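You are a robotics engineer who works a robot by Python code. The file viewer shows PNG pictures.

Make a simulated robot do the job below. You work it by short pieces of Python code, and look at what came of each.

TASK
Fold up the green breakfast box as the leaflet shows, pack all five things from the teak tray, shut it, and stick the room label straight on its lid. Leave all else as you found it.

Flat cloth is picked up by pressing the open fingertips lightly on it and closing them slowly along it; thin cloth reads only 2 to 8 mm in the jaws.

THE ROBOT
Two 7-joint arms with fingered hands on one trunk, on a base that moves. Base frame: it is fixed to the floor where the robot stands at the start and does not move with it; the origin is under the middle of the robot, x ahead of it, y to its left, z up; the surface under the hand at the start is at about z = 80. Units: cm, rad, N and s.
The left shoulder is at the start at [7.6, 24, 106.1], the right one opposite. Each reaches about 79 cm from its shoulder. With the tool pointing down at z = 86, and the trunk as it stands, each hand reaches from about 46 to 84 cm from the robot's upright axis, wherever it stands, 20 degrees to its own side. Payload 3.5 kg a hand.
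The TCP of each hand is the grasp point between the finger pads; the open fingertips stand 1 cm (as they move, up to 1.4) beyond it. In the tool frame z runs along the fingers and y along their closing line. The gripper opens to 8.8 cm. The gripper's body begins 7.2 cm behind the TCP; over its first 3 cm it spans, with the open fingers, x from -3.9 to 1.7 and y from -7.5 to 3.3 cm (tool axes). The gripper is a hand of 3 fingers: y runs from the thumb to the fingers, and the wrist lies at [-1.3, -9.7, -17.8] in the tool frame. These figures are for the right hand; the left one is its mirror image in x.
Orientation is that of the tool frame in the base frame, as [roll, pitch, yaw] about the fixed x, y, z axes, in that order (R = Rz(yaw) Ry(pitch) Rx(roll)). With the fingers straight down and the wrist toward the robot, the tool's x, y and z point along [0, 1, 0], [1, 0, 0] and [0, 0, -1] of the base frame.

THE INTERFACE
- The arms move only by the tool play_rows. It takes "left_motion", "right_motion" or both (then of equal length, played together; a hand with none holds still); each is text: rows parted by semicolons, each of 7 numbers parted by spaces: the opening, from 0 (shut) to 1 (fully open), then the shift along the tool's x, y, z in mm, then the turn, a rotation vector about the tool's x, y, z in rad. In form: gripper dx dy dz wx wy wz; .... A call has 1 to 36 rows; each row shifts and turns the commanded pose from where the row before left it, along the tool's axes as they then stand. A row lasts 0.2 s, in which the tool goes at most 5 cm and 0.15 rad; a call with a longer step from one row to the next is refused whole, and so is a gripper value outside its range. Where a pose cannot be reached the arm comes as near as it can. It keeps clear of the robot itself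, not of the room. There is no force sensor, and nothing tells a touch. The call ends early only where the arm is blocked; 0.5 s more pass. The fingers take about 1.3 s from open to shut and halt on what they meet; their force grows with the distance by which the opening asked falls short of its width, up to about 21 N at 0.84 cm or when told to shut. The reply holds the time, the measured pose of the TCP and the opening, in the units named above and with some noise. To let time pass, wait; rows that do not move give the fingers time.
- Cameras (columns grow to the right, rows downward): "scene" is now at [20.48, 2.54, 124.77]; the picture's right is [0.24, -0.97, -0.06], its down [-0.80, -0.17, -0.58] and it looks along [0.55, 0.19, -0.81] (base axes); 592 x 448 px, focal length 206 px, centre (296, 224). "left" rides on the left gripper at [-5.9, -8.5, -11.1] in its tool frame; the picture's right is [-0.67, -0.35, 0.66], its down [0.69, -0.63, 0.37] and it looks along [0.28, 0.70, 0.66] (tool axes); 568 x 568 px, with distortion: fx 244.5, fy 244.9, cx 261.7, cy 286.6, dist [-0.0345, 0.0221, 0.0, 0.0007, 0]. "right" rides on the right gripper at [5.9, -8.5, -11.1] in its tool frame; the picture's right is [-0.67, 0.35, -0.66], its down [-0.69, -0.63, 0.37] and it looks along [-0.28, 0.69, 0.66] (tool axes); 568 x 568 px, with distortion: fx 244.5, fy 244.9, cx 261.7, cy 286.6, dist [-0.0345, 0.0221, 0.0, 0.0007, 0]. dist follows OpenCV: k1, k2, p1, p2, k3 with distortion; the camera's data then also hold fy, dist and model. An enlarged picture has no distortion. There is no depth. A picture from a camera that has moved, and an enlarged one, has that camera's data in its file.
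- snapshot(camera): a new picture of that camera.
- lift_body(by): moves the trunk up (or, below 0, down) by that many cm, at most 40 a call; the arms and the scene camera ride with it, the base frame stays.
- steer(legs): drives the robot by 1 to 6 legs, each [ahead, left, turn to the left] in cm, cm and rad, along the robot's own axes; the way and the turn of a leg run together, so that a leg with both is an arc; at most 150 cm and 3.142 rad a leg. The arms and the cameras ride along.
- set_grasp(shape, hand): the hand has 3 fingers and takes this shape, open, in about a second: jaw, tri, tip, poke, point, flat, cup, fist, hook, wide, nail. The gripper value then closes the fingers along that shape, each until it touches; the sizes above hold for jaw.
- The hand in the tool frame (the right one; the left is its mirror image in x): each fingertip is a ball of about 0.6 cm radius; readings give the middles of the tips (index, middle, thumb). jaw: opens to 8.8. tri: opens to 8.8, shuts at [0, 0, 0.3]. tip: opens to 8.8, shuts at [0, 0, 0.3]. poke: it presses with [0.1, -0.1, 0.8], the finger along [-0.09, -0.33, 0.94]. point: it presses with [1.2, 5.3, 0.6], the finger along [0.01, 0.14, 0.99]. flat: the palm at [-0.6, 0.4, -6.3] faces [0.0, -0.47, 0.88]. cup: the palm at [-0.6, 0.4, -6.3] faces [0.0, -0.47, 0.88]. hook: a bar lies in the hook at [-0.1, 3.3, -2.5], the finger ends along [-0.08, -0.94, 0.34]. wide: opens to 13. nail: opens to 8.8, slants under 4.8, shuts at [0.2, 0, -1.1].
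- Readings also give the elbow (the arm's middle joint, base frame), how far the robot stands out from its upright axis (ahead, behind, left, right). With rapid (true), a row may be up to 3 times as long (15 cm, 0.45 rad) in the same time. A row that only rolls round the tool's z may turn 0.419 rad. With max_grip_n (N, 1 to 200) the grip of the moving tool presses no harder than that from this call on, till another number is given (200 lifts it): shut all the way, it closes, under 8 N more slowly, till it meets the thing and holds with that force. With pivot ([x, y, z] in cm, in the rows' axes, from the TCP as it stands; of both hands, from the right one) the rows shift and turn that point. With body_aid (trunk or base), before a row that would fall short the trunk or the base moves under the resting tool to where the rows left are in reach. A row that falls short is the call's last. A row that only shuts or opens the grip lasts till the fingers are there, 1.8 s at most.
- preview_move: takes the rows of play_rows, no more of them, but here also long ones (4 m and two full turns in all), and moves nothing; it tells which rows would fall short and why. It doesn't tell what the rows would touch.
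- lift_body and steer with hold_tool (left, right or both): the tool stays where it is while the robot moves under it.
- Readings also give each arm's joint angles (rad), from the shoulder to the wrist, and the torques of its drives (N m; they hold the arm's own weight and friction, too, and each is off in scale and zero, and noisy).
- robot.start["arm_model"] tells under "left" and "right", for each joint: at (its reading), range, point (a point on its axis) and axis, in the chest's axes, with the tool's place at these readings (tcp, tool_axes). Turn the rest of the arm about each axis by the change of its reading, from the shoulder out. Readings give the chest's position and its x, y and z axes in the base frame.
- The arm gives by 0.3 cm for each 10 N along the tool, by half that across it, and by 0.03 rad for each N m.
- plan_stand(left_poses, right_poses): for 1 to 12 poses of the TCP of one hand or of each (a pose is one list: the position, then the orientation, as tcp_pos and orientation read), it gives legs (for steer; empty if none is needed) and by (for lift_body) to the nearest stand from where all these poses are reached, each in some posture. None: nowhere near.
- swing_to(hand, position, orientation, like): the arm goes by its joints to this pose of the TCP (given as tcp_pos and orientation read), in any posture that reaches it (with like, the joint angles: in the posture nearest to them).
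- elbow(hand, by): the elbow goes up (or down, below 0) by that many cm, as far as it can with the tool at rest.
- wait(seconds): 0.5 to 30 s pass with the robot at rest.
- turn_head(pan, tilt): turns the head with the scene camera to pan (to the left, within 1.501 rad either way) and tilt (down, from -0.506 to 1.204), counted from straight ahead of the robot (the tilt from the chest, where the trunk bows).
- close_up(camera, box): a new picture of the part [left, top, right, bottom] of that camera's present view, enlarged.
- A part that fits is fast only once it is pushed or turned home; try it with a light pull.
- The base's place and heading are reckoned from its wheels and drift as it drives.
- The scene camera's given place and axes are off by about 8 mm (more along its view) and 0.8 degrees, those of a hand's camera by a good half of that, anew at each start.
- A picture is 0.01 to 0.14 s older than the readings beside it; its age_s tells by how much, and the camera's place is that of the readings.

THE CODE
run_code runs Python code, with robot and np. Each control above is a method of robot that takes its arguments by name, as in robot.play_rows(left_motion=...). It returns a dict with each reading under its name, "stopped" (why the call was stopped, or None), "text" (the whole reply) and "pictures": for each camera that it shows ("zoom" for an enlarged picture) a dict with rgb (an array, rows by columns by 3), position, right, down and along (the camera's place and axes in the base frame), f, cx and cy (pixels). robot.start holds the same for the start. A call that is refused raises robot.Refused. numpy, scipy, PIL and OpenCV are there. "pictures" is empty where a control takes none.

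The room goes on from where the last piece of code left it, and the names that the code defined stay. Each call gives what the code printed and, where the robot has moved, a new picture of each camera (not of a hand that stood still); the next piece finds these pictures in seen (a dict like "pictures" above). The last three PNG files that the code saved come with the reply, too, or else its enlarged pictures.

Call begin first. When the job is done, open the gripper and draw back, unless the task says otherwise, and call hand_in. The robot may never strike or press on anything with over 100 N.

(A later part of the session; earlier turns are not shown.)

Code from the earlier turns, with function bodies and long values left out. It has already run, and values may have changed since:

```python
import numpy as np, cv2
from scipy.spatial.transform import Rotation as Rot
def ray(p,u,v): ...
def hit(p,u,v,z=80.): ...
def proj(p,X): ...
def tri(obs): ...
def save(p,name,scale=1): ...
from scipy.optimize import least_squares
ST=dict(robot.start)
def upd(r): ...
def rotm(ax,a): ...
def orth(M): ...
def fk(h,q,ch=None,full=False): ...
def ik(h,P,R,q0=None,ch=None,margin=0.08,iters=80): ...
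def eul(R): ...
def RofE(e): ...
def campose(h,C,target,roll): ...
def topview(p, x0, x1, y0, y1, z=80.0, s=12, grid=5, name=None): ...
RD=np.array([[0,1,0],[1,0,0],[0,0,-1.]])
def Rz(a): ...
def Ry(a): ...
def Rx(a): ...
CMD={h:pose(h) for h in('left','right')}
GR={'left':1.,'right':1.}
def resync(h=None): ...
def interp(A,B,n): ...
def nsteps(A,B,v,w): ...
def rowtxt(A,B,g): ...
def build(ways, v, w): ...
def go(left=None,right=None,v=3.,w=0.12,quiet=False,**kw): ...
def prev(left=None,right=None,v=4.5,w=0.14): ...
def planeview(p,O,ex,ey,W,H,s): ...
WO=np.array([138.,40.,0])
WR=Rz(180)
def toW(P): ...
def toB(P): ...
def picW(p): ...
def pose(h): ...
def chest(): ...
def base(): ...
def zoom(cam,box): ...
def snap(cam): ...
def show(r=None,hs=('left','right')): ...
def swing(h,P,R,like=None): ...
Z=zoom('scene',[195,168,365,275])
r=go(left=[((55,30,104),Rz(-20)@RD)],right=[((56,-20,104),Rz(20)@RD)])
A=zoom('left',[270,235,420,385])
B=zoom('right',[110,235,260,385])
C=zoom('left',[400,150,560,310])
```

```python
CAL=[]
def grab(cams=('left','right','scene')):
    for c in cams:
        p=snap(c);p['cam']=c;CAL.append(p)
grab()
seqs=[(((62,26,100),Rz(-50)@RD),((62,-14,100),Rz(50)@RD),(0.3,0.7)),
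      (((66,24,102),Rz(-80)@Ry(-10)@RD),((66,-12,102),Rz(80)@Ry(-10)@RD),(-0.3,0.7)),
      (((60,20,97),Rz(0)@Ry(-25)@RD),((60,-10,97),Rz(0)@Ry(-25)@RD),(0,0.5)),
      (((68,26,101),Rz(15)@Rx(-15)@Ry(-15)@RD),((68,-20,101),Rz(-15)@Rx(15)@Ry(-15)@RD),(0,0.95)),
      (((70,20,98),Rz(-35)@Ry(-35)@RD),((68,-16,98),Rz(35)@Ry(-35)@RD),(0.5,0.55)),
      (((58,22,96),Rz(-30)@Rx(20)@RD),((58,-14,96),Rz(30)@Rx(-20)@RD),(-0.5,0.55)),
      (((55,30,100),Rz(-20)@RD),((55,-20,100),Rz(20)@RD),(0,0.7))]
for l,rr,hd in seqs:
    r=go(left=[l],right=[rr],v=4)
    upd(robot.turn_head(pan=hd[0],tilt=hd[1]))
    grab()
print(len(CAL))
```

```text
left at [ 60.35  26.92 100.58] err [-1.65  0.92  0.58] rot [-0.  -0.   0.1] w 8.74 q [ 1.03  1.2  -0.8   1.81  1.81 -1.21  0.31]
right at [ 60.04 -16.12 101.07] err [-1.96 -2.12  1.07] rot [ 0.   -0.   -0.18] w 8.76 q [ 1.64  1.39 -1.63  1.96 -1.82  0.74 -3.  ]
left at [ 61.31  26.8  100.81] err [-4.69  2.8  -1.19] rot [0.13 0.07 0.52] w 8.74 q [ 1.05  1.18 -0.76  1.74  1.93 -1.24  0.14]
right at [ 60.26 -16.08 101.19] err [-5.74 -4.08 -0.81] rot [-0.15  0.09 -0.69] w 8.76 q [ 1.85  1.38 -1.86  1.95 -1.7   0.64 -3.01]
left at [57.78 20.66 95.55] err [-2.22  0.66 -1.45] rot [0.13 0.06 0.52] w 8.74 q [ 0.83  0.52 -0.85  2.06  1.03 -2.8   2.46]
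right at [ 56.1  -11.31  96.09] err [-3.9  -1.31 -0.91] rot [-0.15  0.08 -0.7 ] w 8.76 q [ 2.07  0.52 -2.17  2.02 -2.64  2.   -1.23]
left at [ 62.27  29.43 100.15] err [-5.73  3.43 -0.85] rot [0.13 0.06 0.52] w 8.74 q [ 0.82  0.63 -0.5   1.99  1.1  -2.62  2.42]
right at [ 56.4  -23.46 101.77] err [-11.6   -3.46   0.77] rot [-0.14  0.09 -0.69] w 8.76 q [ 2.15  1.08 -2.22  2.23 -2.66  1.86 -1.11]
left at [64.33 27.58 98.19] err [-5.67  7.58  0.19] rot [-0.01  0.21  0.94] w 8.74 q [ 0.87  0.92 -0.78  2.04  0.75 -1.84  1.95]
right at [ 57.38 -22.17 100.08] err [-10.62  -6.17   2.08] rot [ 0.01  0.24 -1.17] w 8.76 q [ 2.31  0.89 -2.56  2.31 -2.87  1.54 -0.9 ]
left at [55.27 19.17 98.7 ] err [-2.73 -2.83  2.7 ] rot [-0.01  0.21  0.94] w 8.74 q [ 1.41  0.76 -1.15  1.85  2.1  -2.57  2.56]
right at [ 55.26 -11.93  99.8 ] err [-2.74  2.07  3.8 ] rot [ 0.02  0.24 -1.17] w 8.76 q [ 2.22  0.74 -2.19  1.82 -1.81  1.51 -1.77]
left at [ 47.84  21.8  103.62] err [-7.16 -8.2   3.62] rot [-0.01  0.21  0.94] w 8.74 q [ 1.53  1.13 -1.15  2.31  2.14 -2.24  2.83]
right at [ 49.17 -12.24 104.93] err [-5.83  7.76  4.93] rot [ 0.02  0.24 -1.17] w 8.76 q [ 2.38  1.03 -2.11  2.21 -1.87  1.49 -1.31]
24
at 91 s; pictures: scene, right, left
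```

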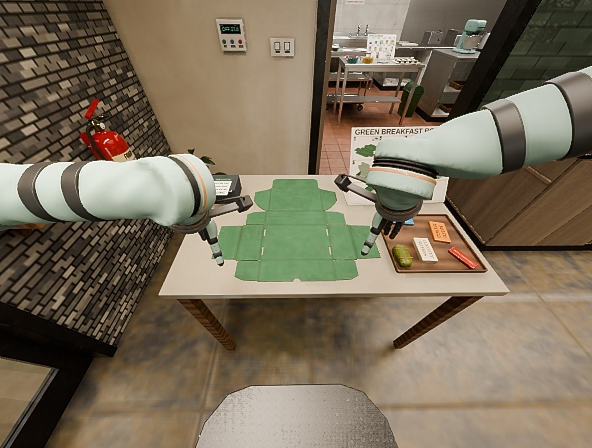

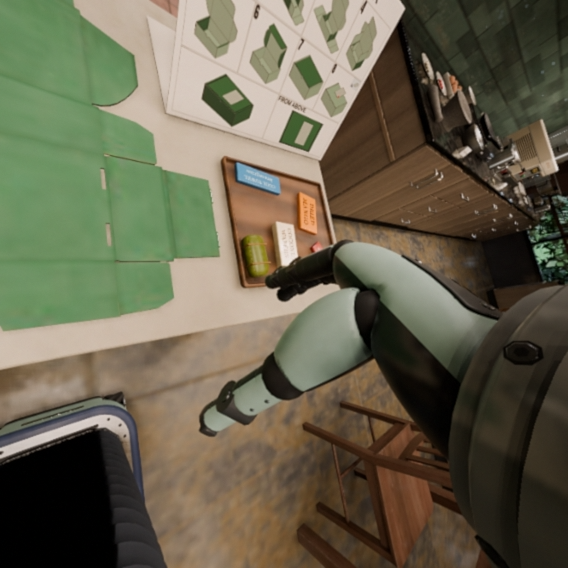

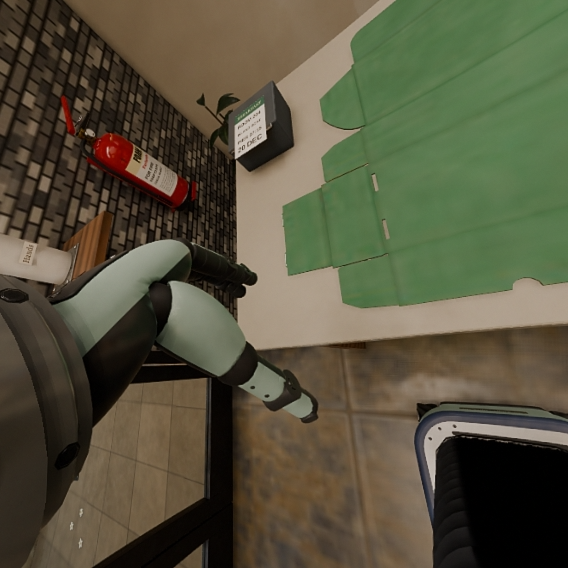

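```python
resync();show()
print([k for k in r.keys()])
class Short(Exception): pass
def rows_of(seq,s,h):
    A=CMD[h];rows=[]
    for B,g in seq[h][s:s+36]: rows.append(rowtxt(A,B,min(1,max(0,g))));A=B
    return '; '.join(rows)
def go(left=None,right=None,v=3.,w=0.12,quiet=False,check=True,tol=1.5,**kw):
    ways={h:x for h,x in(('left',left),('right',right)) if x is not None}
    seq=build(ways,v,w);hs=list(ways);N=len(seq[hs[0]]);r=None
    for s in range(0,N,36):
        a={h+'_motion':rows_of(seq,s,h) for h in hs}
        if check:
            t=robot.preview_move(**a)['text']
            if not t.startswith('every row is in reach'): raise Short('PREVIEW: '+t)
        r=upd(robot.play_rows(**a,**kw))
        for h in hs: CMD[h],GR[h]=seq[h][s:s+36][-1]
        extra=[l for l in r['text'].split('\n') if l.split(':')[0] not in robot.start]
        if extra: print('TEXT:',extra)
        bad=[h for h in hs if np.linalg.norm(pose(h)[0]-CMD[h][0])>tol or np.linalg.norm(Rot.from_matrix(pose(h)[1]@CMD[h][1].T).as_rotvec())>0.1]
        if r['stopped'] or bad:
            for h in hs: print(h,'wanted',CMD[h][0],'is',pose(h)[0]);resync(h)
            raise Short(f"stopped {r['stopped']} off {bad}")
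    if not quiet:
        for h in hs:
            P,R=pose(h);print(h,'at',P,'err',P-CMD[h][0],'rot',np.round(Rot.from_matrix(R@CMD[h][1].T).as_rotvec()*57.3,1),'w',ST[h+'_gripper_width'],'q',np.array(ST[h+'_joint angles']))
    return r
sift=cv2.SIFT_create(nfeatures=2500,contrastThreshold=0.02)
def handmask(cam):
    m=np.full((568,568),255,np.uint8)
    poly=np.array([[0,265],[70,285],[130,230],[200,228],[270,260],[260,310],[240,330],[330,395],[325,435],[230,395],[160,365],[110,440],[40,568],[0,568]])
    if cam=='right': poly=np.array([[568,275],[490,300],[400,235],[330,230],[255,270],[265,310],[280,330],[190,410],[195,445],[290,405],[365,385],[440,480],[480,568],[568,568]])
    cv2.fillPoly(m,[poly],0);return m
def rays(p,uv):
    K=np.array([[p['f'],0,p['cx']],[0,p.get('fy',p['f']),p['cy']],[0,0,1.]])
    D=np.array(p['dist'],float) if p.get('dist') is not None else np.zeros(5)
    xy=cv2.undistortPoints(np.array(uv,float).reshape(-1,1,2),K,D)[:,0]
    d=np.c_[xy,np.ones(len(xy))];return d/np.linalg.norm(d,axis=1)[:,None]
def Rcam(p): return orth(np.array([p['right'],p['down'],p['along']]).T)
for p in CAL:
    g=cv2.cvtColor(np.asarray(p['rgb']).astype(np.uint8),cv2.COLOR_RGB2GRAY)
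    g=cv2.resize(g,None,fx=2,fy=2,interpolation=cv2.INTER_CUBIC)
    m=None if p['cam']=='scene' else cv2.resize(handmask(p['cam']),None,fx=2,fy=2)
    k,d=sift.detectAndCompute(g,m)
    p['uv']=(np.array([x.pt for x in k])+.5)/2-.5-0.125;p['des']=d;p['d']=rays(p,p['uv'])
bf=cv2.BFMatcher();MT=[]
for i in range(len(CAL)):
    for j in range(i):
        a,b=CAL[i],CAL[j]
        t=a['position']-b['position']
        if np.linalg.norm(t)<2: continue
        mm=[m for m,n in bf.knnMatch(a['des'],b['des'],k=2) if m.distance<0.7*n.distance]
        if len(mm)<8: continue
        ia=np.array([m.queryIdx for m in mm]);ib=np.array([m.trainIdx for m in mm])
        da=a['d'][ia]@Rcam(a).T;db=b['d'][ib]@Rcam(b).T
        nn=np.cross(t,db);nn/=np.linalg.norm(nn,axis=1)[:,None]
        e=np.abs((da*nn).sum(1));ok=e<0.06
        if ok.sum()>=8: MT.append((i,j,ia[ok],ib[ok]))
print(len(MT),sum(len(m[2]) for m in MT))
from collections import Counter
print(Counter((CAL[m[0]]['cam'],CAL[m[1]]['cam']) for m in MT))
```

```text
left [ 47.88  21.8  103.6 ] z [-0.17 -0.1  -0.98] y [ 0.81  0.55 -0.2 ] w 8.74 q [ 1.53  1.13 -1.15  2.31  2.14 -2.24  2.83] elb [ 36.49  47.35 123.29]
right [ 49.22 -12.24 104.91] z [-0.17  0.14 -0.98] y [ 0.66 -0.72 -0.22] w 8.76 q [ 2.38  1.03 -2.11  2.21 -1.87  1.49 -1.31] elb [ 35.42 -31.43 139.64]
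clock 91.0 base [8.55, 3.81, 0.031] chest [  9.27   3.51 117.74] [0.11 0.   0.99]
['stopped', 'text', 'clock', 'left_tcp_pos', 'left_orientation', 'left_gripper_width', 'left_shape', 'left_fingertips', 'left_joint angles', 'left_joint torques', 'left_elbow', 'right_tcp_pos', 'right_orientation', 'right_gripper_width', 'right_shape', 'right_fingertips', 'right_joint angles', 'right_joint torques', 'right_elbow', "left joints allow a turn about the tool's z of", "right joints allow a turn about the tool's z of", 'trunk travel left (down, up)', 'robot x, y, heading', 'stands out', 'chest position', 'chest axes', 'head pan, tilt', 'pictures']
221 12630
Counter({('scene', 'left'): 30, ('scene', 'right'): 30, ('right', 'right'): 27, ('scene', 'scene'): 27, ('left', 'scene'): 26, ('left', 'left'): 25, ('right', 'left'): 21, ('right', 'scene'): 19, ('left', 'right'): 16})
at 91 s; pictures: none, as the robot has not moved
```

```python
cams=['left','right','scene']
for p in CAL: p['R0']=Rcam(p)
def res(x,pri=True):
    X=x[:18].reshape(3,6);N=x[18:].reshape(-1,6);out=[];PR=[]
    for k,p in enumerate(CAL):
        c=X[cams.index(p['cam'])]+N[k]
        PR.append((p['position']+p['R0']@c[3:],p['R0']@Rot.from_rotvec(c[:3]).as_matrix()))
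    for i,j,ia,ib in MT:
        t=PR[i][0]-PR[j][0];t=t/np.linalg.norm(t)
        da=CAL[i]['d'][ia]@PR[i][1].T;db=CAL[j]['d'][ib]@PR[j][1].T
        na=np.cross(t,da);nb=np.cross(t,db)
        e=(da*nb).sum(1)/np.sqrt((na**2).sum(1)+(nb**2).sum(1))
        out.append(e/0.001)
    e=np.concatenate(out)
    if not pri: return e
    e=np.sign(e)*np.sqrt(np.log1p(e**2))
    return np.r_[e,(X/np.array([.01,.01,.01,.6,.6,.6])).ravel(),2*(N/np.array([.0015,.0015,.0015,.04,.04,.04])).ravel()]
import time;t0=time.time()
x=np.zeros(18+6*len(CAL));print(np.median(np.abs(res(x,False))))
s=least_squares(lambda y:res(np.r_[y,np.zeros(6*len(CAL))]),np.zeros(18),x_scale=np.tile([.01,.01,.01,.6,.6,.6],3),max_nfev=40)
x[:18]=s.x;print(np.median(np.abs(res(x,False))),time.time()-t0);print(s.x.reshape(3,6)*[57.3,57.3,57.3,1,1,1])
s=least_squares(res,x,x_scale=np.tile([.01,.01,.01,.6,.6,.6],3+len(CAL)),max_nfev=12)
x=s.x;print(np.median(np.abs(res(x,False))),time.time()-t0);print(x[:18].reshape(3,6)*[57.3,57.3,57.3,1,1,1])
print((x[18:].reshape(-1,6)*[57.3,57.3,57.3,1,1,1]).std(0))
CC={c:x[:18].reshape(3,6)[i] for i,c in enumerate(cams)}
```

```text
2.12718004362196
0.674614510199431 13.038387060165405
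[[-0.16  0.07 -0.31  0.08  0.03 -0.68]
 [-0.05 -0.55  0.27  0.23 -0.09  0.03]
 [-0.63  0.85  0.18 -0.24 -0.06 -0.77]]
0.4646678554141983 59.27246975898743
[[-0.1   0.09 -0.32  0.19  0.14 -0.74]
 [-0.05 -0.54  0.26  0.15 -0.05  0.13]
 [-0.64  0.85  0.18 -0.18 -0.   -0.73]]
[0.04 0.04 0.05 0.02 0.02 0.02]
at 91 s; pictures: none, as the robot has not moved
```

```python
def picW(p,cam=None):
    q=dict(p);q['position']=toW(p['position'])
    for k in('right','down','along'): q[k]=WR.T@np.array(p[k])
    if cam:
        R0=Rcam(q);c=CC[cam];q['position']=q['position']+R0@c[3:];R=R0@Rot.from_rotvec(c[:3]).as_matrix()
        q['right'],q['down'],q['along']=R.T
    return q
def zoom(cam,box): return picW(robot.close_up(camera=cam,box=[int(round(b)) for b in box])['pictures']['zoom'],cam)
def snap(cam): return picW(robot.snapshot(camera=cam)['pictures'][cam],cam)
def zoomat(cam,X,rad):
    p=snap(cam);uv=proj(p,X)[0];d=(np.array(X)-p['position'])@p['along'];s=max(47 if cam!='scene' else 49,rad*p['f']/d)
    H,W=p['rgb'].shape[:2];sx=min(s,W/2);sy=min(s*H/W,H/2)
    u=np.clip(uv[0],sx,W-sx);v=np.clip(uv[1],sy,H-sy)
    return zoom(cam,[u-sx,v-sy,u+sx,v+sy])
def shape(h,s):
    r=upd(robot.set_grasp(shape=s,hand=h));GR[h]=1.
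    if r['stopped']: print('STOPPED',r['stopped'])
    print(h,s,ST[h+'_fingertips'],ST[h+'_gripper_width'])
def tips(h):
    P,R=pose(h);return P+np.array(ST[h+'_fingertips'])@R.T
def grip(h,g,n=1,**kw):
    r=upd(robot.play_rows(**{h+'_motion':'; '.join([f'{g:.3f} 0 0 0 0 0 0']*n)},**kw));GR[h]=g
    if r['stopped']: print('STOPPED',r['stopped'])
    return r
r=go(left=[((56,26,96),Rz(-20)@RD)],right=[((62,-4,98),RD)])
shape('right','nail')
for g in(0.6,0.45,0.3,0.15,0.0,0.4):
    grip('right',g);print(g,ST['right_fingertips'],ST['right_gripper_width'])
save(zoomat('left',pose('right')[0]+[0,0,3],9),'a.png',1.5)
save(zoomat('scene',pose('right')[0]+[0,0,3],9),'b.png',1.5)
```

```text
TEXT: ["left joints allow a turn about the tool's z of: [2.094, -1.222]", "right joints allow a turn about the tool's z of: [5.585, -0.698]"]
left at [56.31 25.9  96.19] err [ 0.31 -0.1   0.19] rot [-0.1  0.1  0. ] w 8.74 q [ 0.77  1.1  -0.6   2.11  1.38 -1.5   1.07]
right at [62.26 -4.2  98.03] err [ 0.26 -0.2   0.03] rot [-0.1 -0.  -0.4] w 8.76 q [ 2.1   0.78 -2.12  1.87 -2.29  0.99 -1.58]
right nail [[0.07, 4.94, 0.17], [-0.78, -0.36, -3.81], [0.01, -5.01, 0.1]] 8.76
0.6 [[0.05, 2.76, -0.67], [-0.74, -0.35, -4.1], [-0.02, -2.95, -0.61]] 5.5
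0.45 [[0.06, 2.54, -1.07], [-0.77, -0.29, -3.9], [-0.02, -2.74, -1.2]] 4.11
0.3 [[0.13, 1.86, -1.17], [-0.76, -0.32, -4.04], [0.17, -2.03, -1.19]] 2.6
0.15 [[0.29, 1.13, -1.09], [-0.68, -0.33, -4.11], [0.2, -1.35, -1.26]] 1.33
0.0 [[0.39, 0.34, -1.02], [-0.71, -0.31, -3.98], [0.19, -0.58, -1.24]] 0.01
0.4 [[0.17, 2.39, -1.16], [-0.71, -0.31, -3.98], [0.0, -2.38, -1.11]] 3.46
at 102 s; pictures: scene, right, left, a.png, b.png
```

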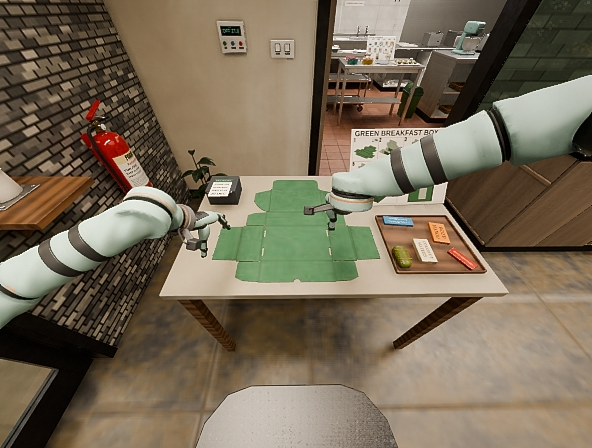

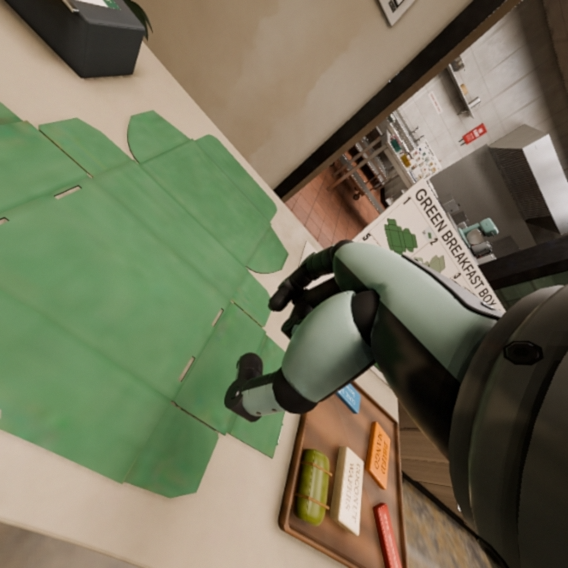

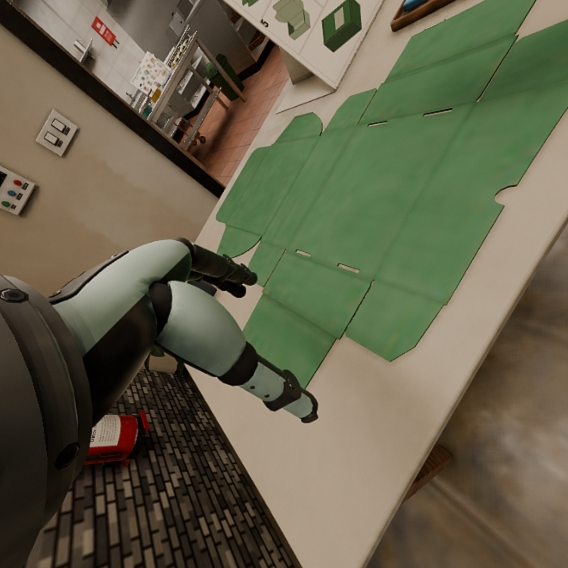

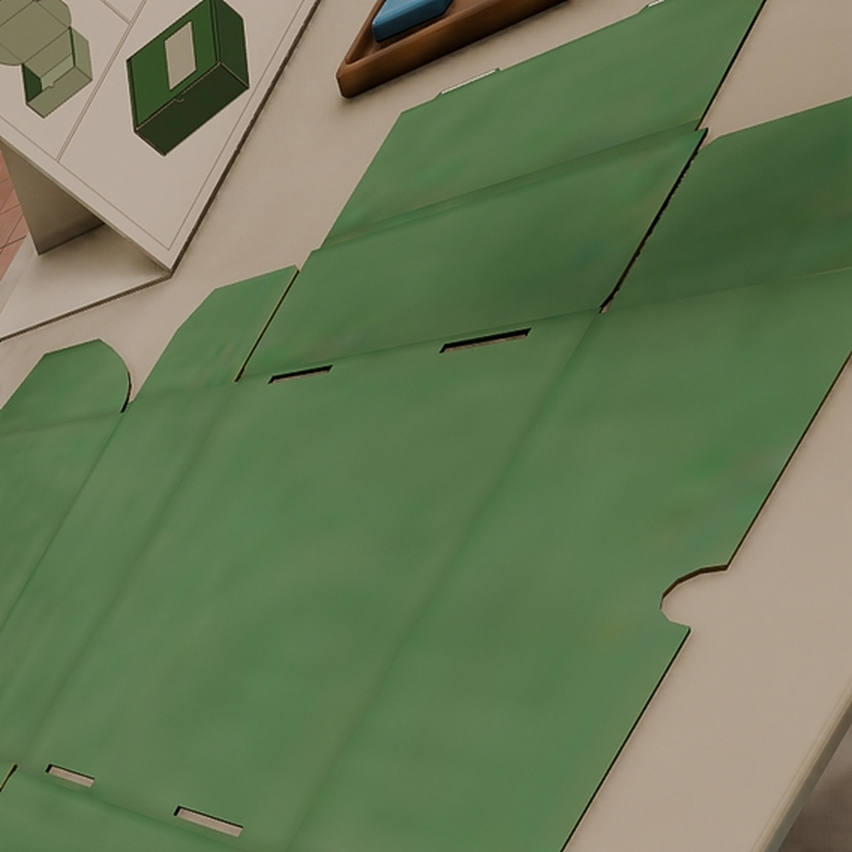

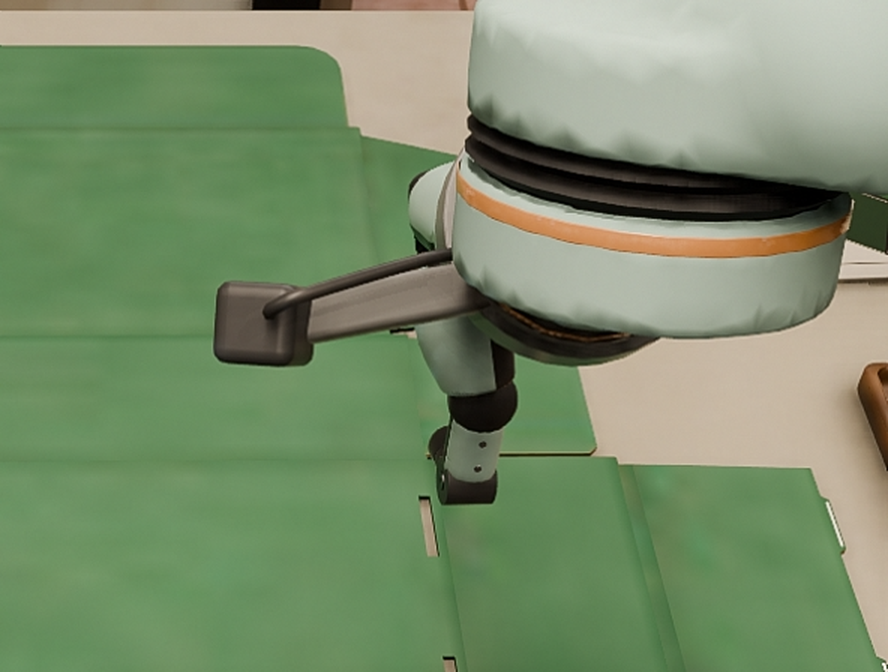

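```python
IGN=('left joints allow','right joints allow')
import builtins
def go(left=None,right=None,v=3.,w=0.12,quiet=False,check=True,tol=1.5,**kw):
    ways={h:x for h,x in(('left',left),('right',right)) if x is not None}
    seq=build(ways,v,w);hs=list(ways);N=len(seq[hs[0]]);r=None
    for s in range(0,N,36):
        a={h+'_motion':rows_of(seq,s,h) for h in hs}
        if check:
            t=robot.preview_move(**a)['text']
            if not t.startswith('every row is in reach'): raise Short('PREVIEW: '+t)
        r=upd(robot.play_rows(**a,**kw))
        for h in hs: CMD[h],GR[h]=seq[h][s:s+36][-1]
        extra=[l for l in r['text'].split('\n') if l.split(':')[0] not in robot.start and not l.startswith(IGN)]
        if extra: print('TEXT:',extra)
        bad=[h for h in hs if np.linalg.norm(pose(h)[0]-CMD[h][0])>tol or np.linalg.norm(Rot.from_matrix(pose(h)[1]@CMD[h][1].T).as_rotvec())>0.1]
        if r['stopped'] or bad:
            for h in hs: print(h,'wanted',CMD[h][0],'is',pose(h)[0]);resync(h)
            raise Short(f"stopped {r['stopped']} off {bad}")
    if not quiet:
        for h in hs:
            P,R=pose(h);print(h,'at',P,'err',P-CMD[h][0],'rot',np.round(Rot.from_matrix(R@CMD[h][1].T).as_rotvec()*57.3,1),'w',ST[h+'_gripper_width'],'q',np.array(ST[h+'_joint angles']))
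    return r
r=go(left=[((72,24,90),Rz(-25)@Ry(-20)@RD)],right=[((66,4,88),RD)])
T=pose('right')[0]+[0,0,2]
save(zoomat('left',T,7),'a.png',1.5)
grip('right',1.0)
save(zoomat('left',T,7),'b.png',1.5)
```

```text
left at [72.21 24.04 90.04] err [0.21 0.04 0.04] rot [-0.2  0.3 -0.2] w 8.74 q [ 0.8   0.75 -0.61  1.47  1.05 -0.8   0.39]
right at [66.24  4.04 88.08] err [0.24 0.04 0.08] rot [-0.1  0.  -0.4] w 3.46 q [ 1.86  0.41 -2.08  1.43 -2.3   0.95 -1.57]
at 105 s; pictures: scene, right, left, a.png, b.png
```

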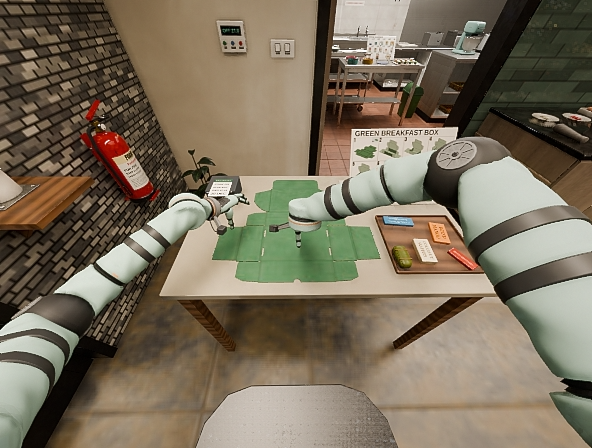

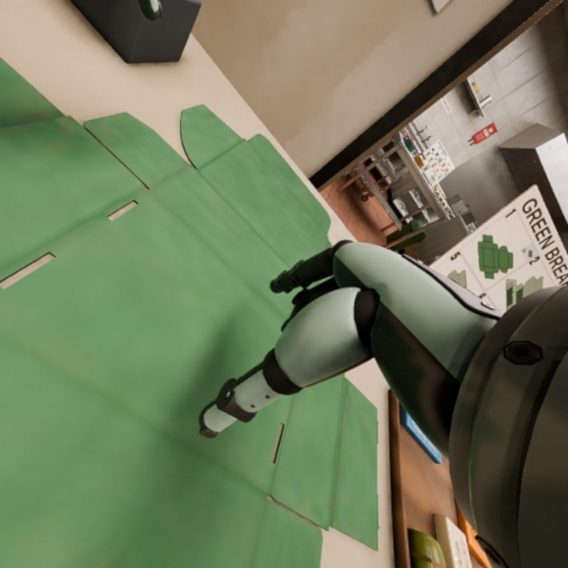

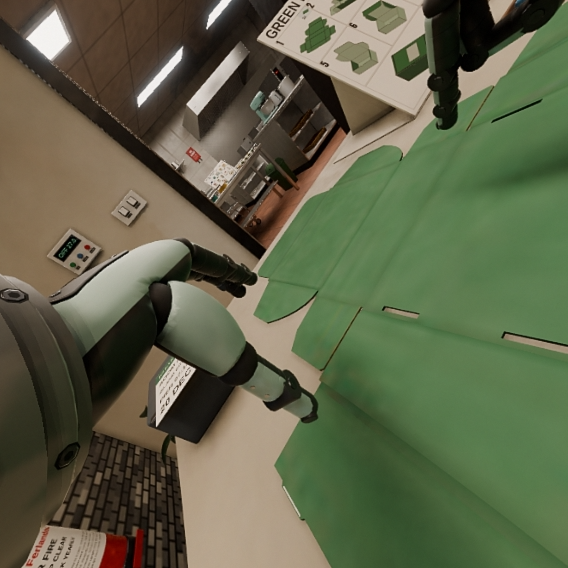

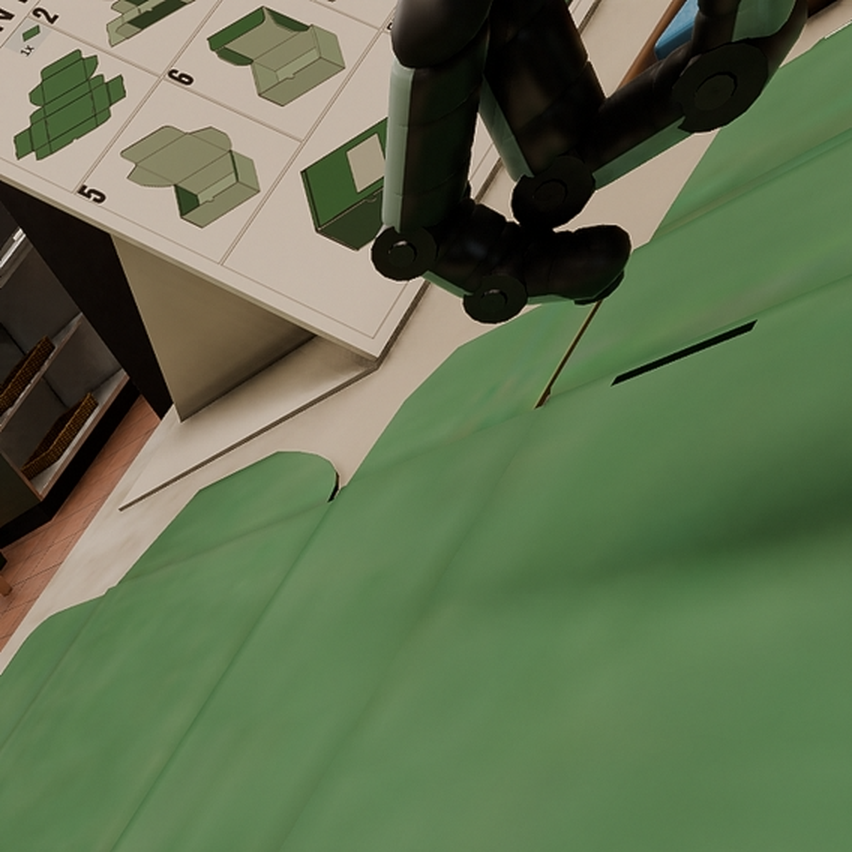

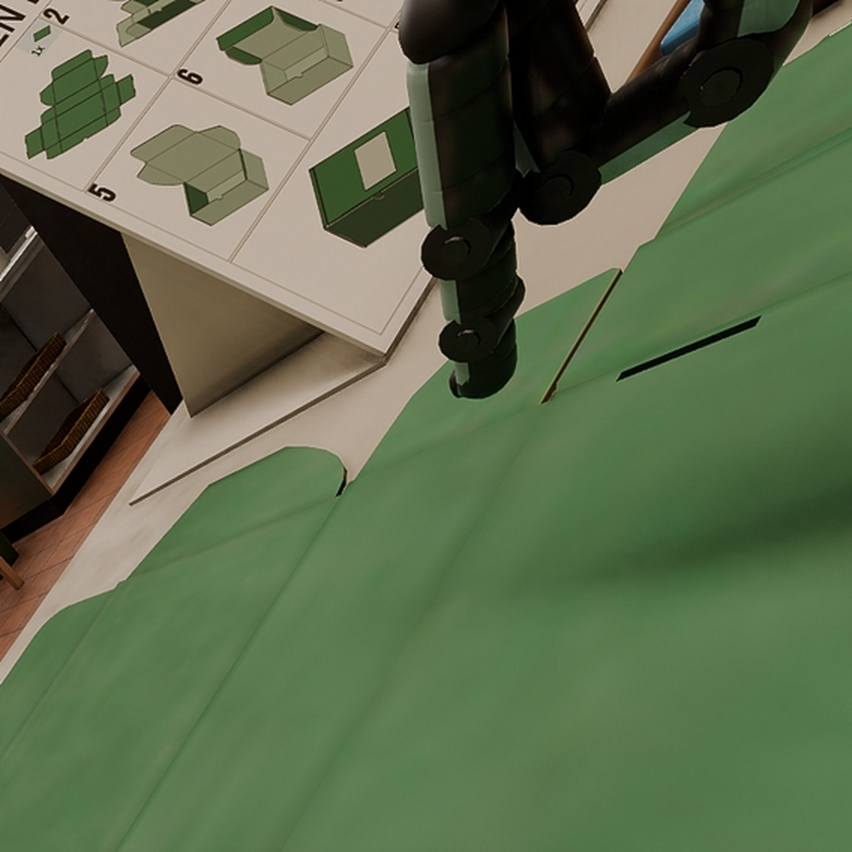

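```python
r=go(left=[((68,30,98),Rz(-10)@RD)],right=[((68,-19,98),Rz(10)@RD)])
Sz=zoom('scene',[205,170,390,295]);Lz=zoom('left',[230,0,568,338]);Rz_=zoom('right',[0,0,338,338])
Lp=snap('left');Rp=snap('right')
for p,n in((Sz,'a.png'),(Lp,'b.png'),(Rp,'c.png')): topview(p,48,112,-27,39,z=80.15,s=16,name=n)
```

```text
left at [68.06 29.84 98.39] err [ 0.06 -0.16  0.39] rot [-0.  -0.  -0.1] w 8.74 q [ 0.98  0.93 -0.59  1.61  1.39 -1.52  0.92]
right at [ 68.12 -19.1   98.21] err [ 0.12 -0.1   0.21] rot [-0.  -0.2 -0.4] w 8.57 q [ 2.02  1.12 -2.22  1.71 -1.99  0.57 -2.17]
at 108 s; pictures: scene, right, left, a.png, b.png, c.png
```

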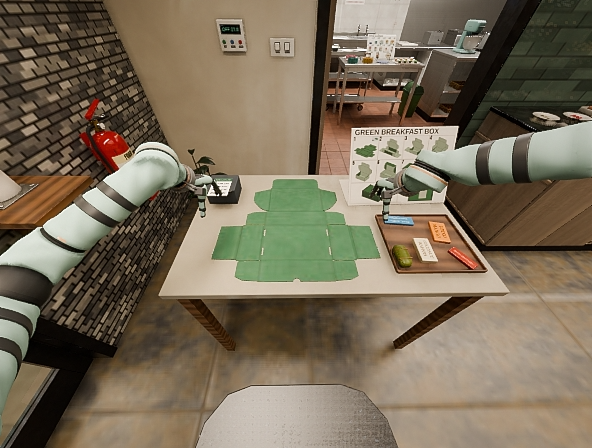

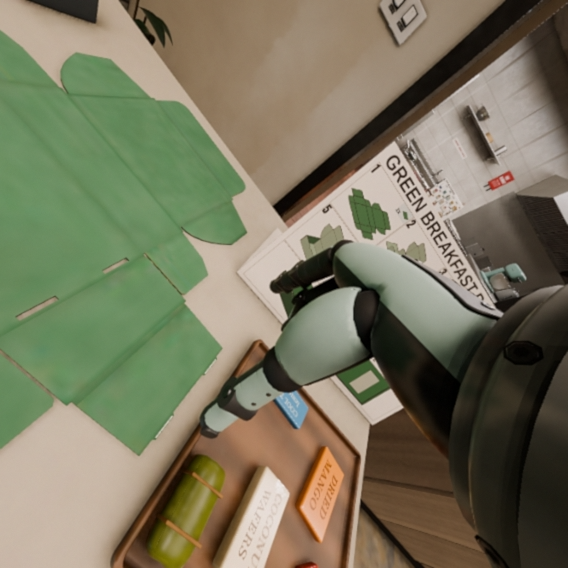

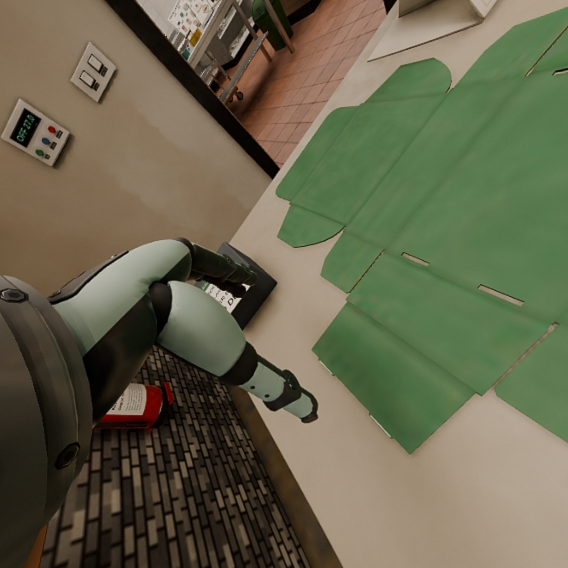

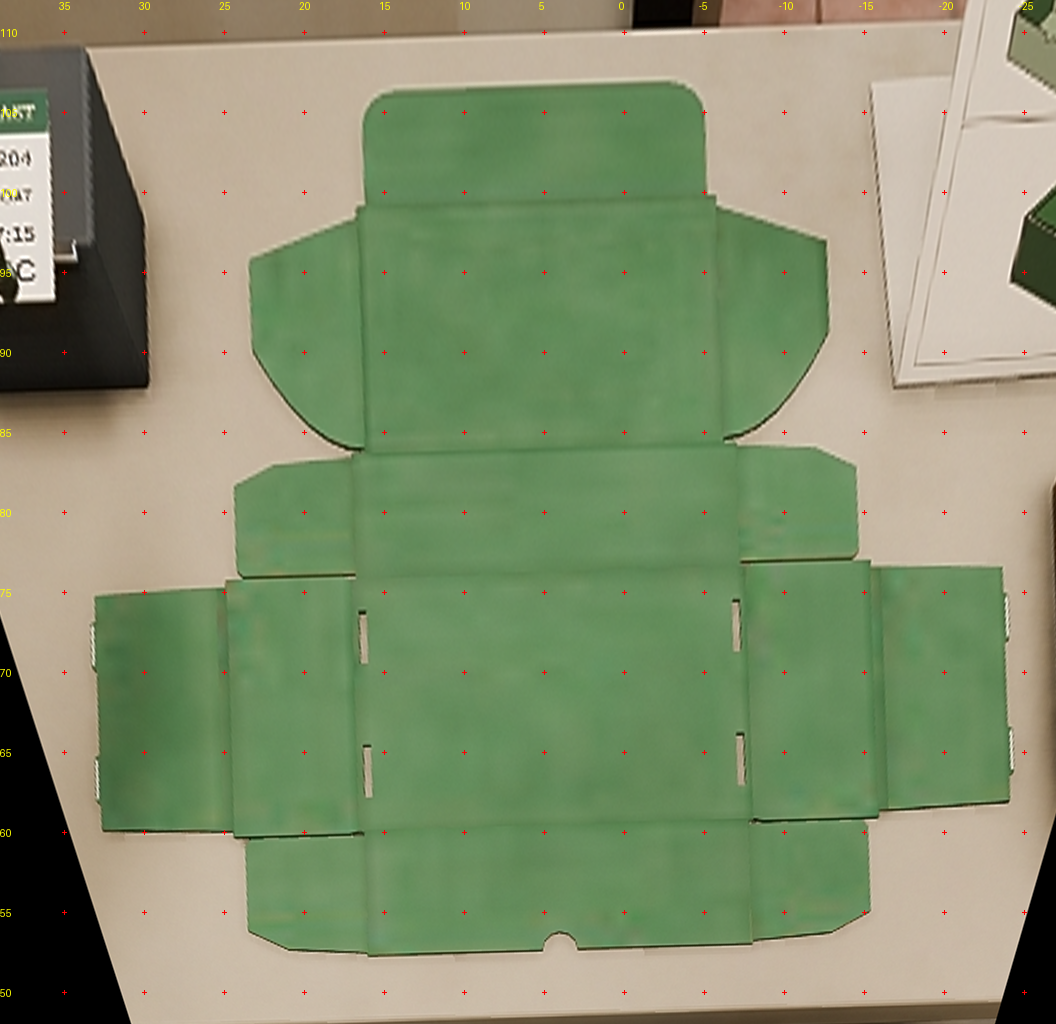

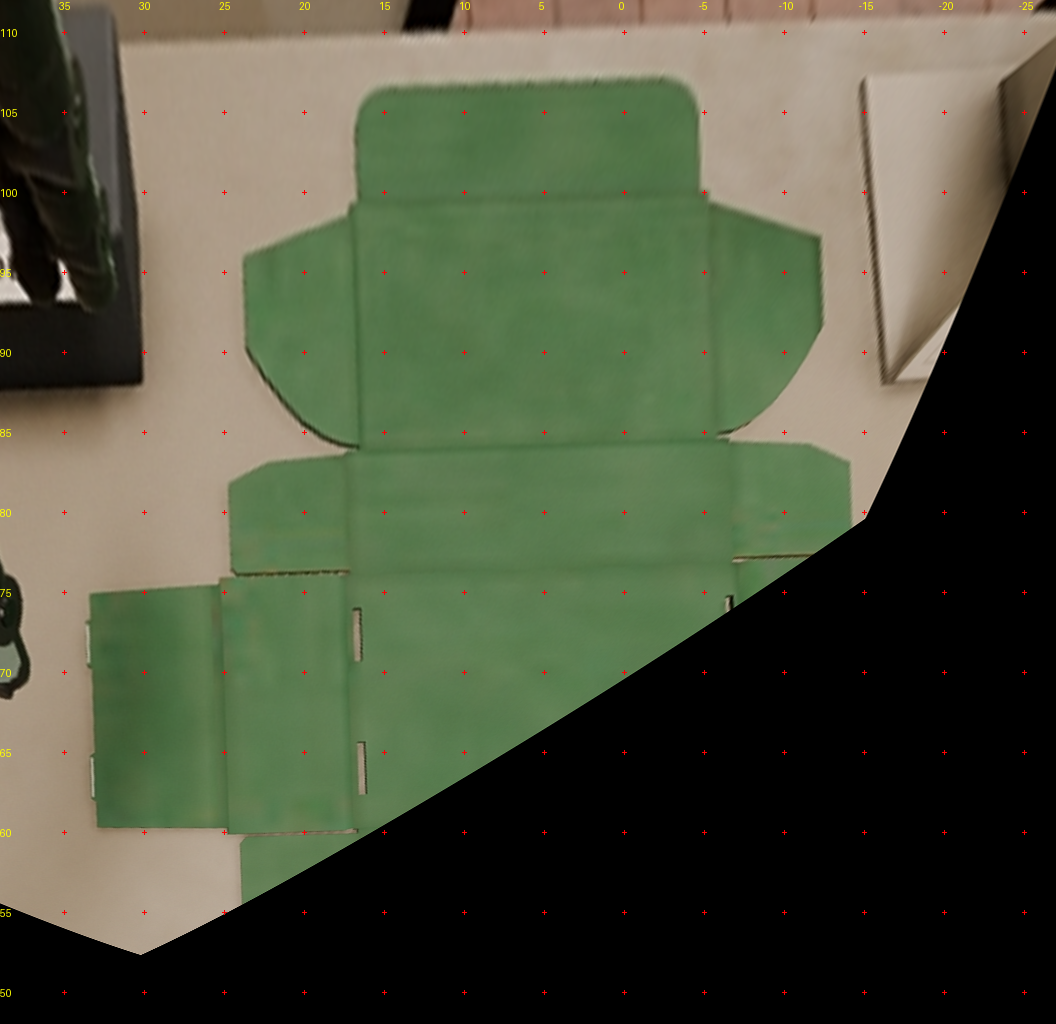

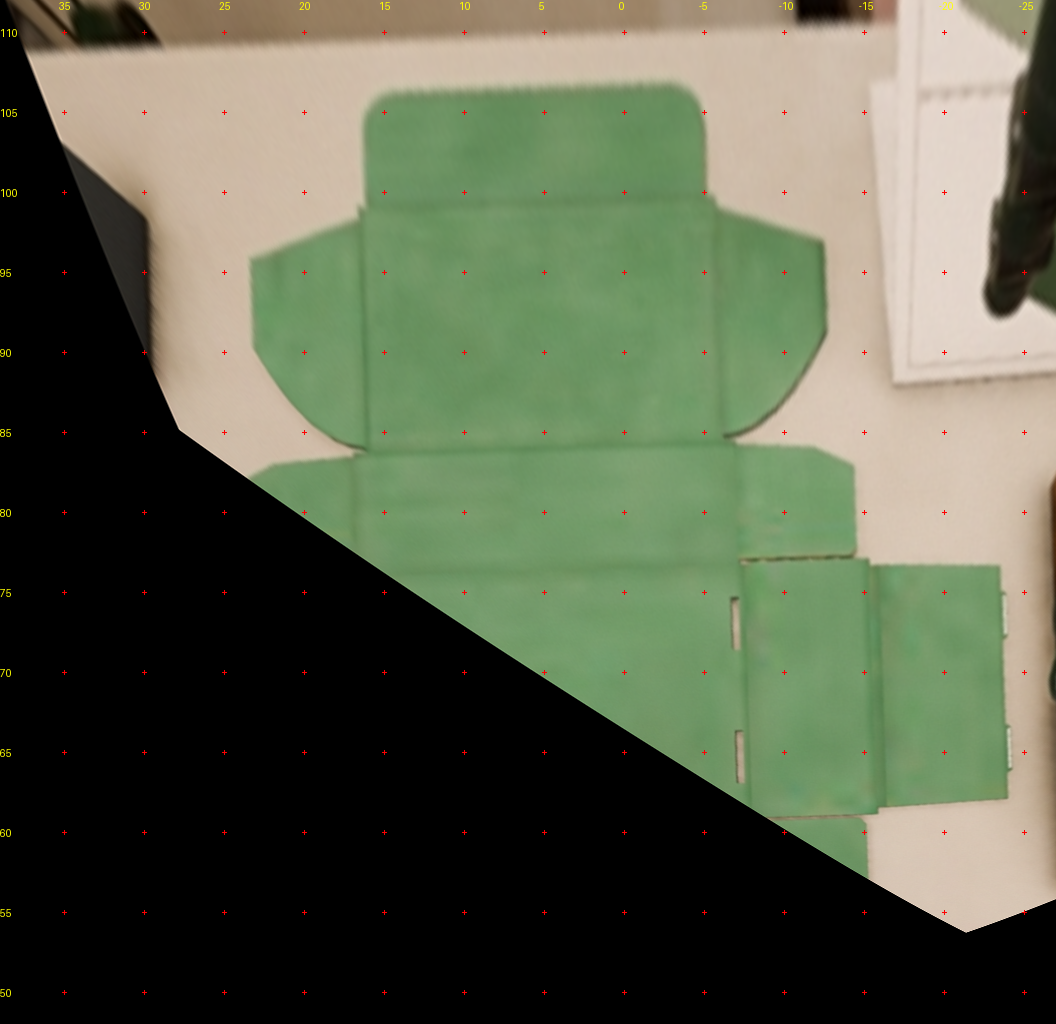

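```python
BX=dict(c=np.array([68.45,4.55,80.]),yaw=1.85)
def B(X,Y,Z=0.): return BX['c']+Rz(BX['yaw'])@np.array([X,Y,Z],float)
def Binv(P): return (np.array(P)-BX['c'])@Rz(BX['yaw'])
def RB(yaw=0,pitch=0,roll=0):
    # pitch>0: fingers tilt forward (index side rises); roll>0: fingers tilt to the left
    return Rz(BX['yaw']+yaw)@Ry(-pitch)@Rx(roll)@RD
def tq(h,n=6):
    T=[];Ps=[]
    for i in range(n):
        r=upd(robot.turn_head(pan=ST['head pan, tilt'][0],tilt=ST['head pan, tilt'][1])) if False else upd(robot.snapshot(camera='scene'))
        T.append(ST[h+'_joint torques']);Ps.append(pose(h)[0])
    return np.mean(T,0),np.mean(Ps,0)
def force(h,dt):
    p,r,pts,axs=fk(h,ST[h+'_joint angles'],full=True)
    J=np.cross(axs,(p-pts)/100)
    return np.linalg.lstsq(J,dt,rcond=None)[0]
r=robot.snapshot(camera='scene');print(list(r.keys()))
r=go(left=[(B(2.5,5,8),RB(-55)),(B(2.5,5,2.0),RB(-55))],right=[(B(-12,-14,14),RB(0))])if False else None
r=go(right=[(B(-10,-16,16),RB(0))])
r=go(left=[(B(2.5,5,8),RB(-50)),(B(2.5,5,2.0),RB(-50))])
t0=np.array(ST['left_joint torques'])
for z in np.arange(1.8,0.65,-0.15):
    go(left=[(B(2.5,5,z),None)],quiet=True)
    print(round(z,2),Binv(pose('left')[0]),force('left',np.array(ST['left_joint torques'])-t0),np.array(ST['left_fingertips']).ravel(),ST['left_gripper_width'])
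```

```text
['stopped', 'text', 'taken', 'pictures']
right at [ 59.02 -11.47  96.13] err [0.05 0.29 0.13] rot [ 0.  -0.1 -0.4] w 8.57 q [ 2.04  1.04 -2.15  2.09 -2.52  1.   -1.58]
left at [70.92  9.24 82.14] err [ 0.13 -0.39  0.14] rot [-0.2  0.3 -0.1] w 8.74 q [ 1.07  0.33 -0.74  0.92  1.36 -1.08 -0.05]
1.8 [2.71 4.59 1.88] [ 2.97 -1.   -1.58] [-0.48  4.84  0.19  0.91  5.05  0.29  0.08 -4.98  0.11] 8.74
1.65 [2.48 4.62 1.78] [ 1.76 -0.56 -1.43] [-0.48  4.84  0.19  0.91  5.05  0.29  0.08 -4.98  0.11] 8.74
1.5 [2.65 4.71 1.45] [ 1.52 -0.66 -1.07] [-0.48  4.84  0.19  0.91  5.05  0.29  0.08 -4.98  0.11] 8.74
1.35 [2.63 4.75 1.37] [-1.71  1.61  0.94] [-0.48  4.84  0.19  0.91  5.05  0.29  0.08 -4.98  0.11] 8.74
1.2 [2.61 4.65 1.24] [-1.16  0.95  0.31] [-0.48  4.84  0.19  0.91  5.05  0.29  0.08 -4.98  0.11] 8.75
1.05 [2.63 4.7  1.22] [ 1.83 -0.77 -2.97] [-0.48  4.84  0.19  0.91  5.05  0.29  0.08 -4.98  0.11] 8.74
0.9 [2.63 4.73 1.23] [ 2.63 -0.35 -5.4 ] [-0.48  4.84  0.19  0.91  5.05  0.29  0.08 -4.98  0.11] 8.74
0.75 [2.64 4.68 1.2 ] [ 0.61 -0.98 -6.42] [-0.48  4.84  0.19  0.91  5.05  0.29  0.08 -4.98  0.11] 8.72
at 116 s; pictures: scene, right, left
```

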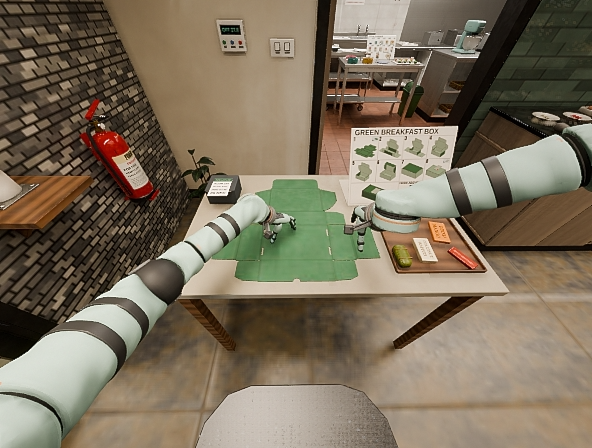

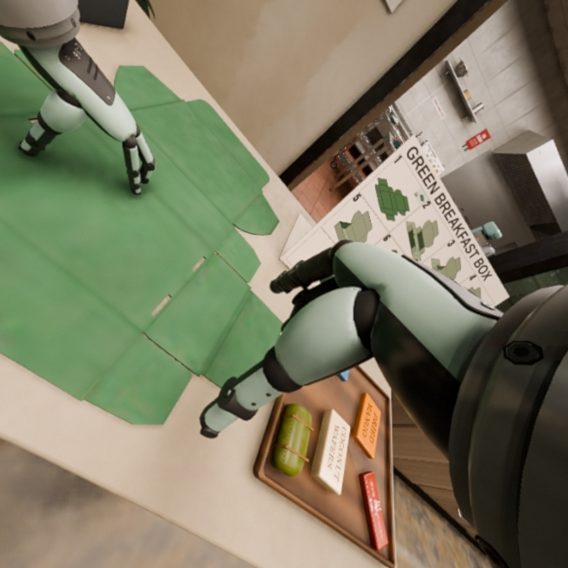

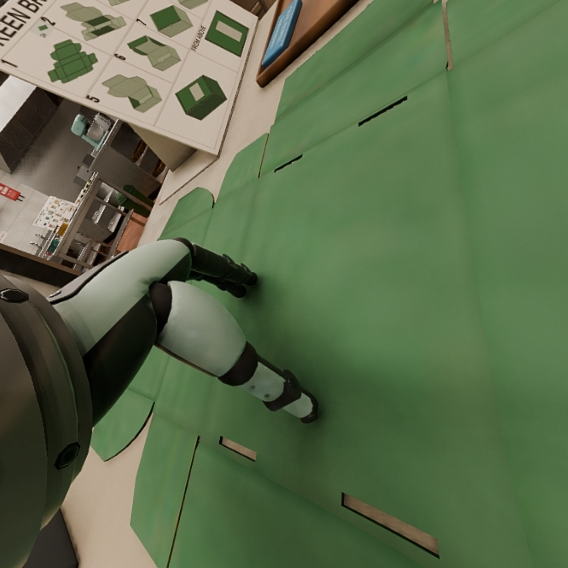

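```python
def at(pt,X,R,g=None): return (np.array(X,float)-R@np.array(pt,float),R,g)
def tip(h,i): return np.array(ST[h+'_fingertips'][i],float)
grip('right',0.47);print(ST['right_fingertips'],ST['right_gripper_width'])
TH=tip('right',2);Rn=RB(0,10)
go(right=[at(TH,B(-17.3,-6,6),Rn),at(TH,B(-17.3,-6,1.8),Rn)])
t0=np.array(ST['right_joint torques'])
for z in np.arange(1.6,0.3,-0.15):
    go(right=[at(TH,B(-17.3,-6,z),Rn)],quiet=True)
    T=Binv(tips('right'))
    print(round(z,2),T[2],T[0],force('right',np.array(ST['right_joint torques'])-t0),tip('right',2))
    if T[2][2]-z>0.35: break
save(zoomat('right',tips('right')[2],3),'a.png',1.5)
save(zoomat('scene',tips('right')[2],5),'b.png',1.5)
```

```text
[[0.04, 2.69, -1.14], [-0.75, -0.31, -3.86], [-0.02, -2.67, -1.14]] 4.16
Traceback (most recent call last):
  File "code27", line 6, in <module>
    go(right=[at(TH,B(-17.3,-6,6),Rn),at(TH,B(-17.3,-6,1.8),Rn)])
    ~~^^^^^^^^^^^^^^^^^^^^^^^^^^^^^^^^^^^^^^^^^^^^^^^^^^^^^^^^^^^
  File "code24", line 11, in go
    if not t.startswith('every row is in reach'): raise Short('PREVIEW: '+t)
                                                  ^^^^^^^^^^^^^^^^^^^^^^^^^^
Short: PREVIEW: right hand would fall short: row 4, 5, 7 (row 4: joint 5 at its end (1 is at the shoulder); short by 1.2 cm and 0.017 rad; another posture of the arm reaches the last pose; with body_aid the robot looks for a place from which the rows are in reach)
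right fingertips at the last pose, as now bent (base frame): [[81.2, 41.9, 82.7], [84.6, 42.7, 84.9], [86.5, 42.0, 81.8]]
at 118 s; pictures: scene, right
```

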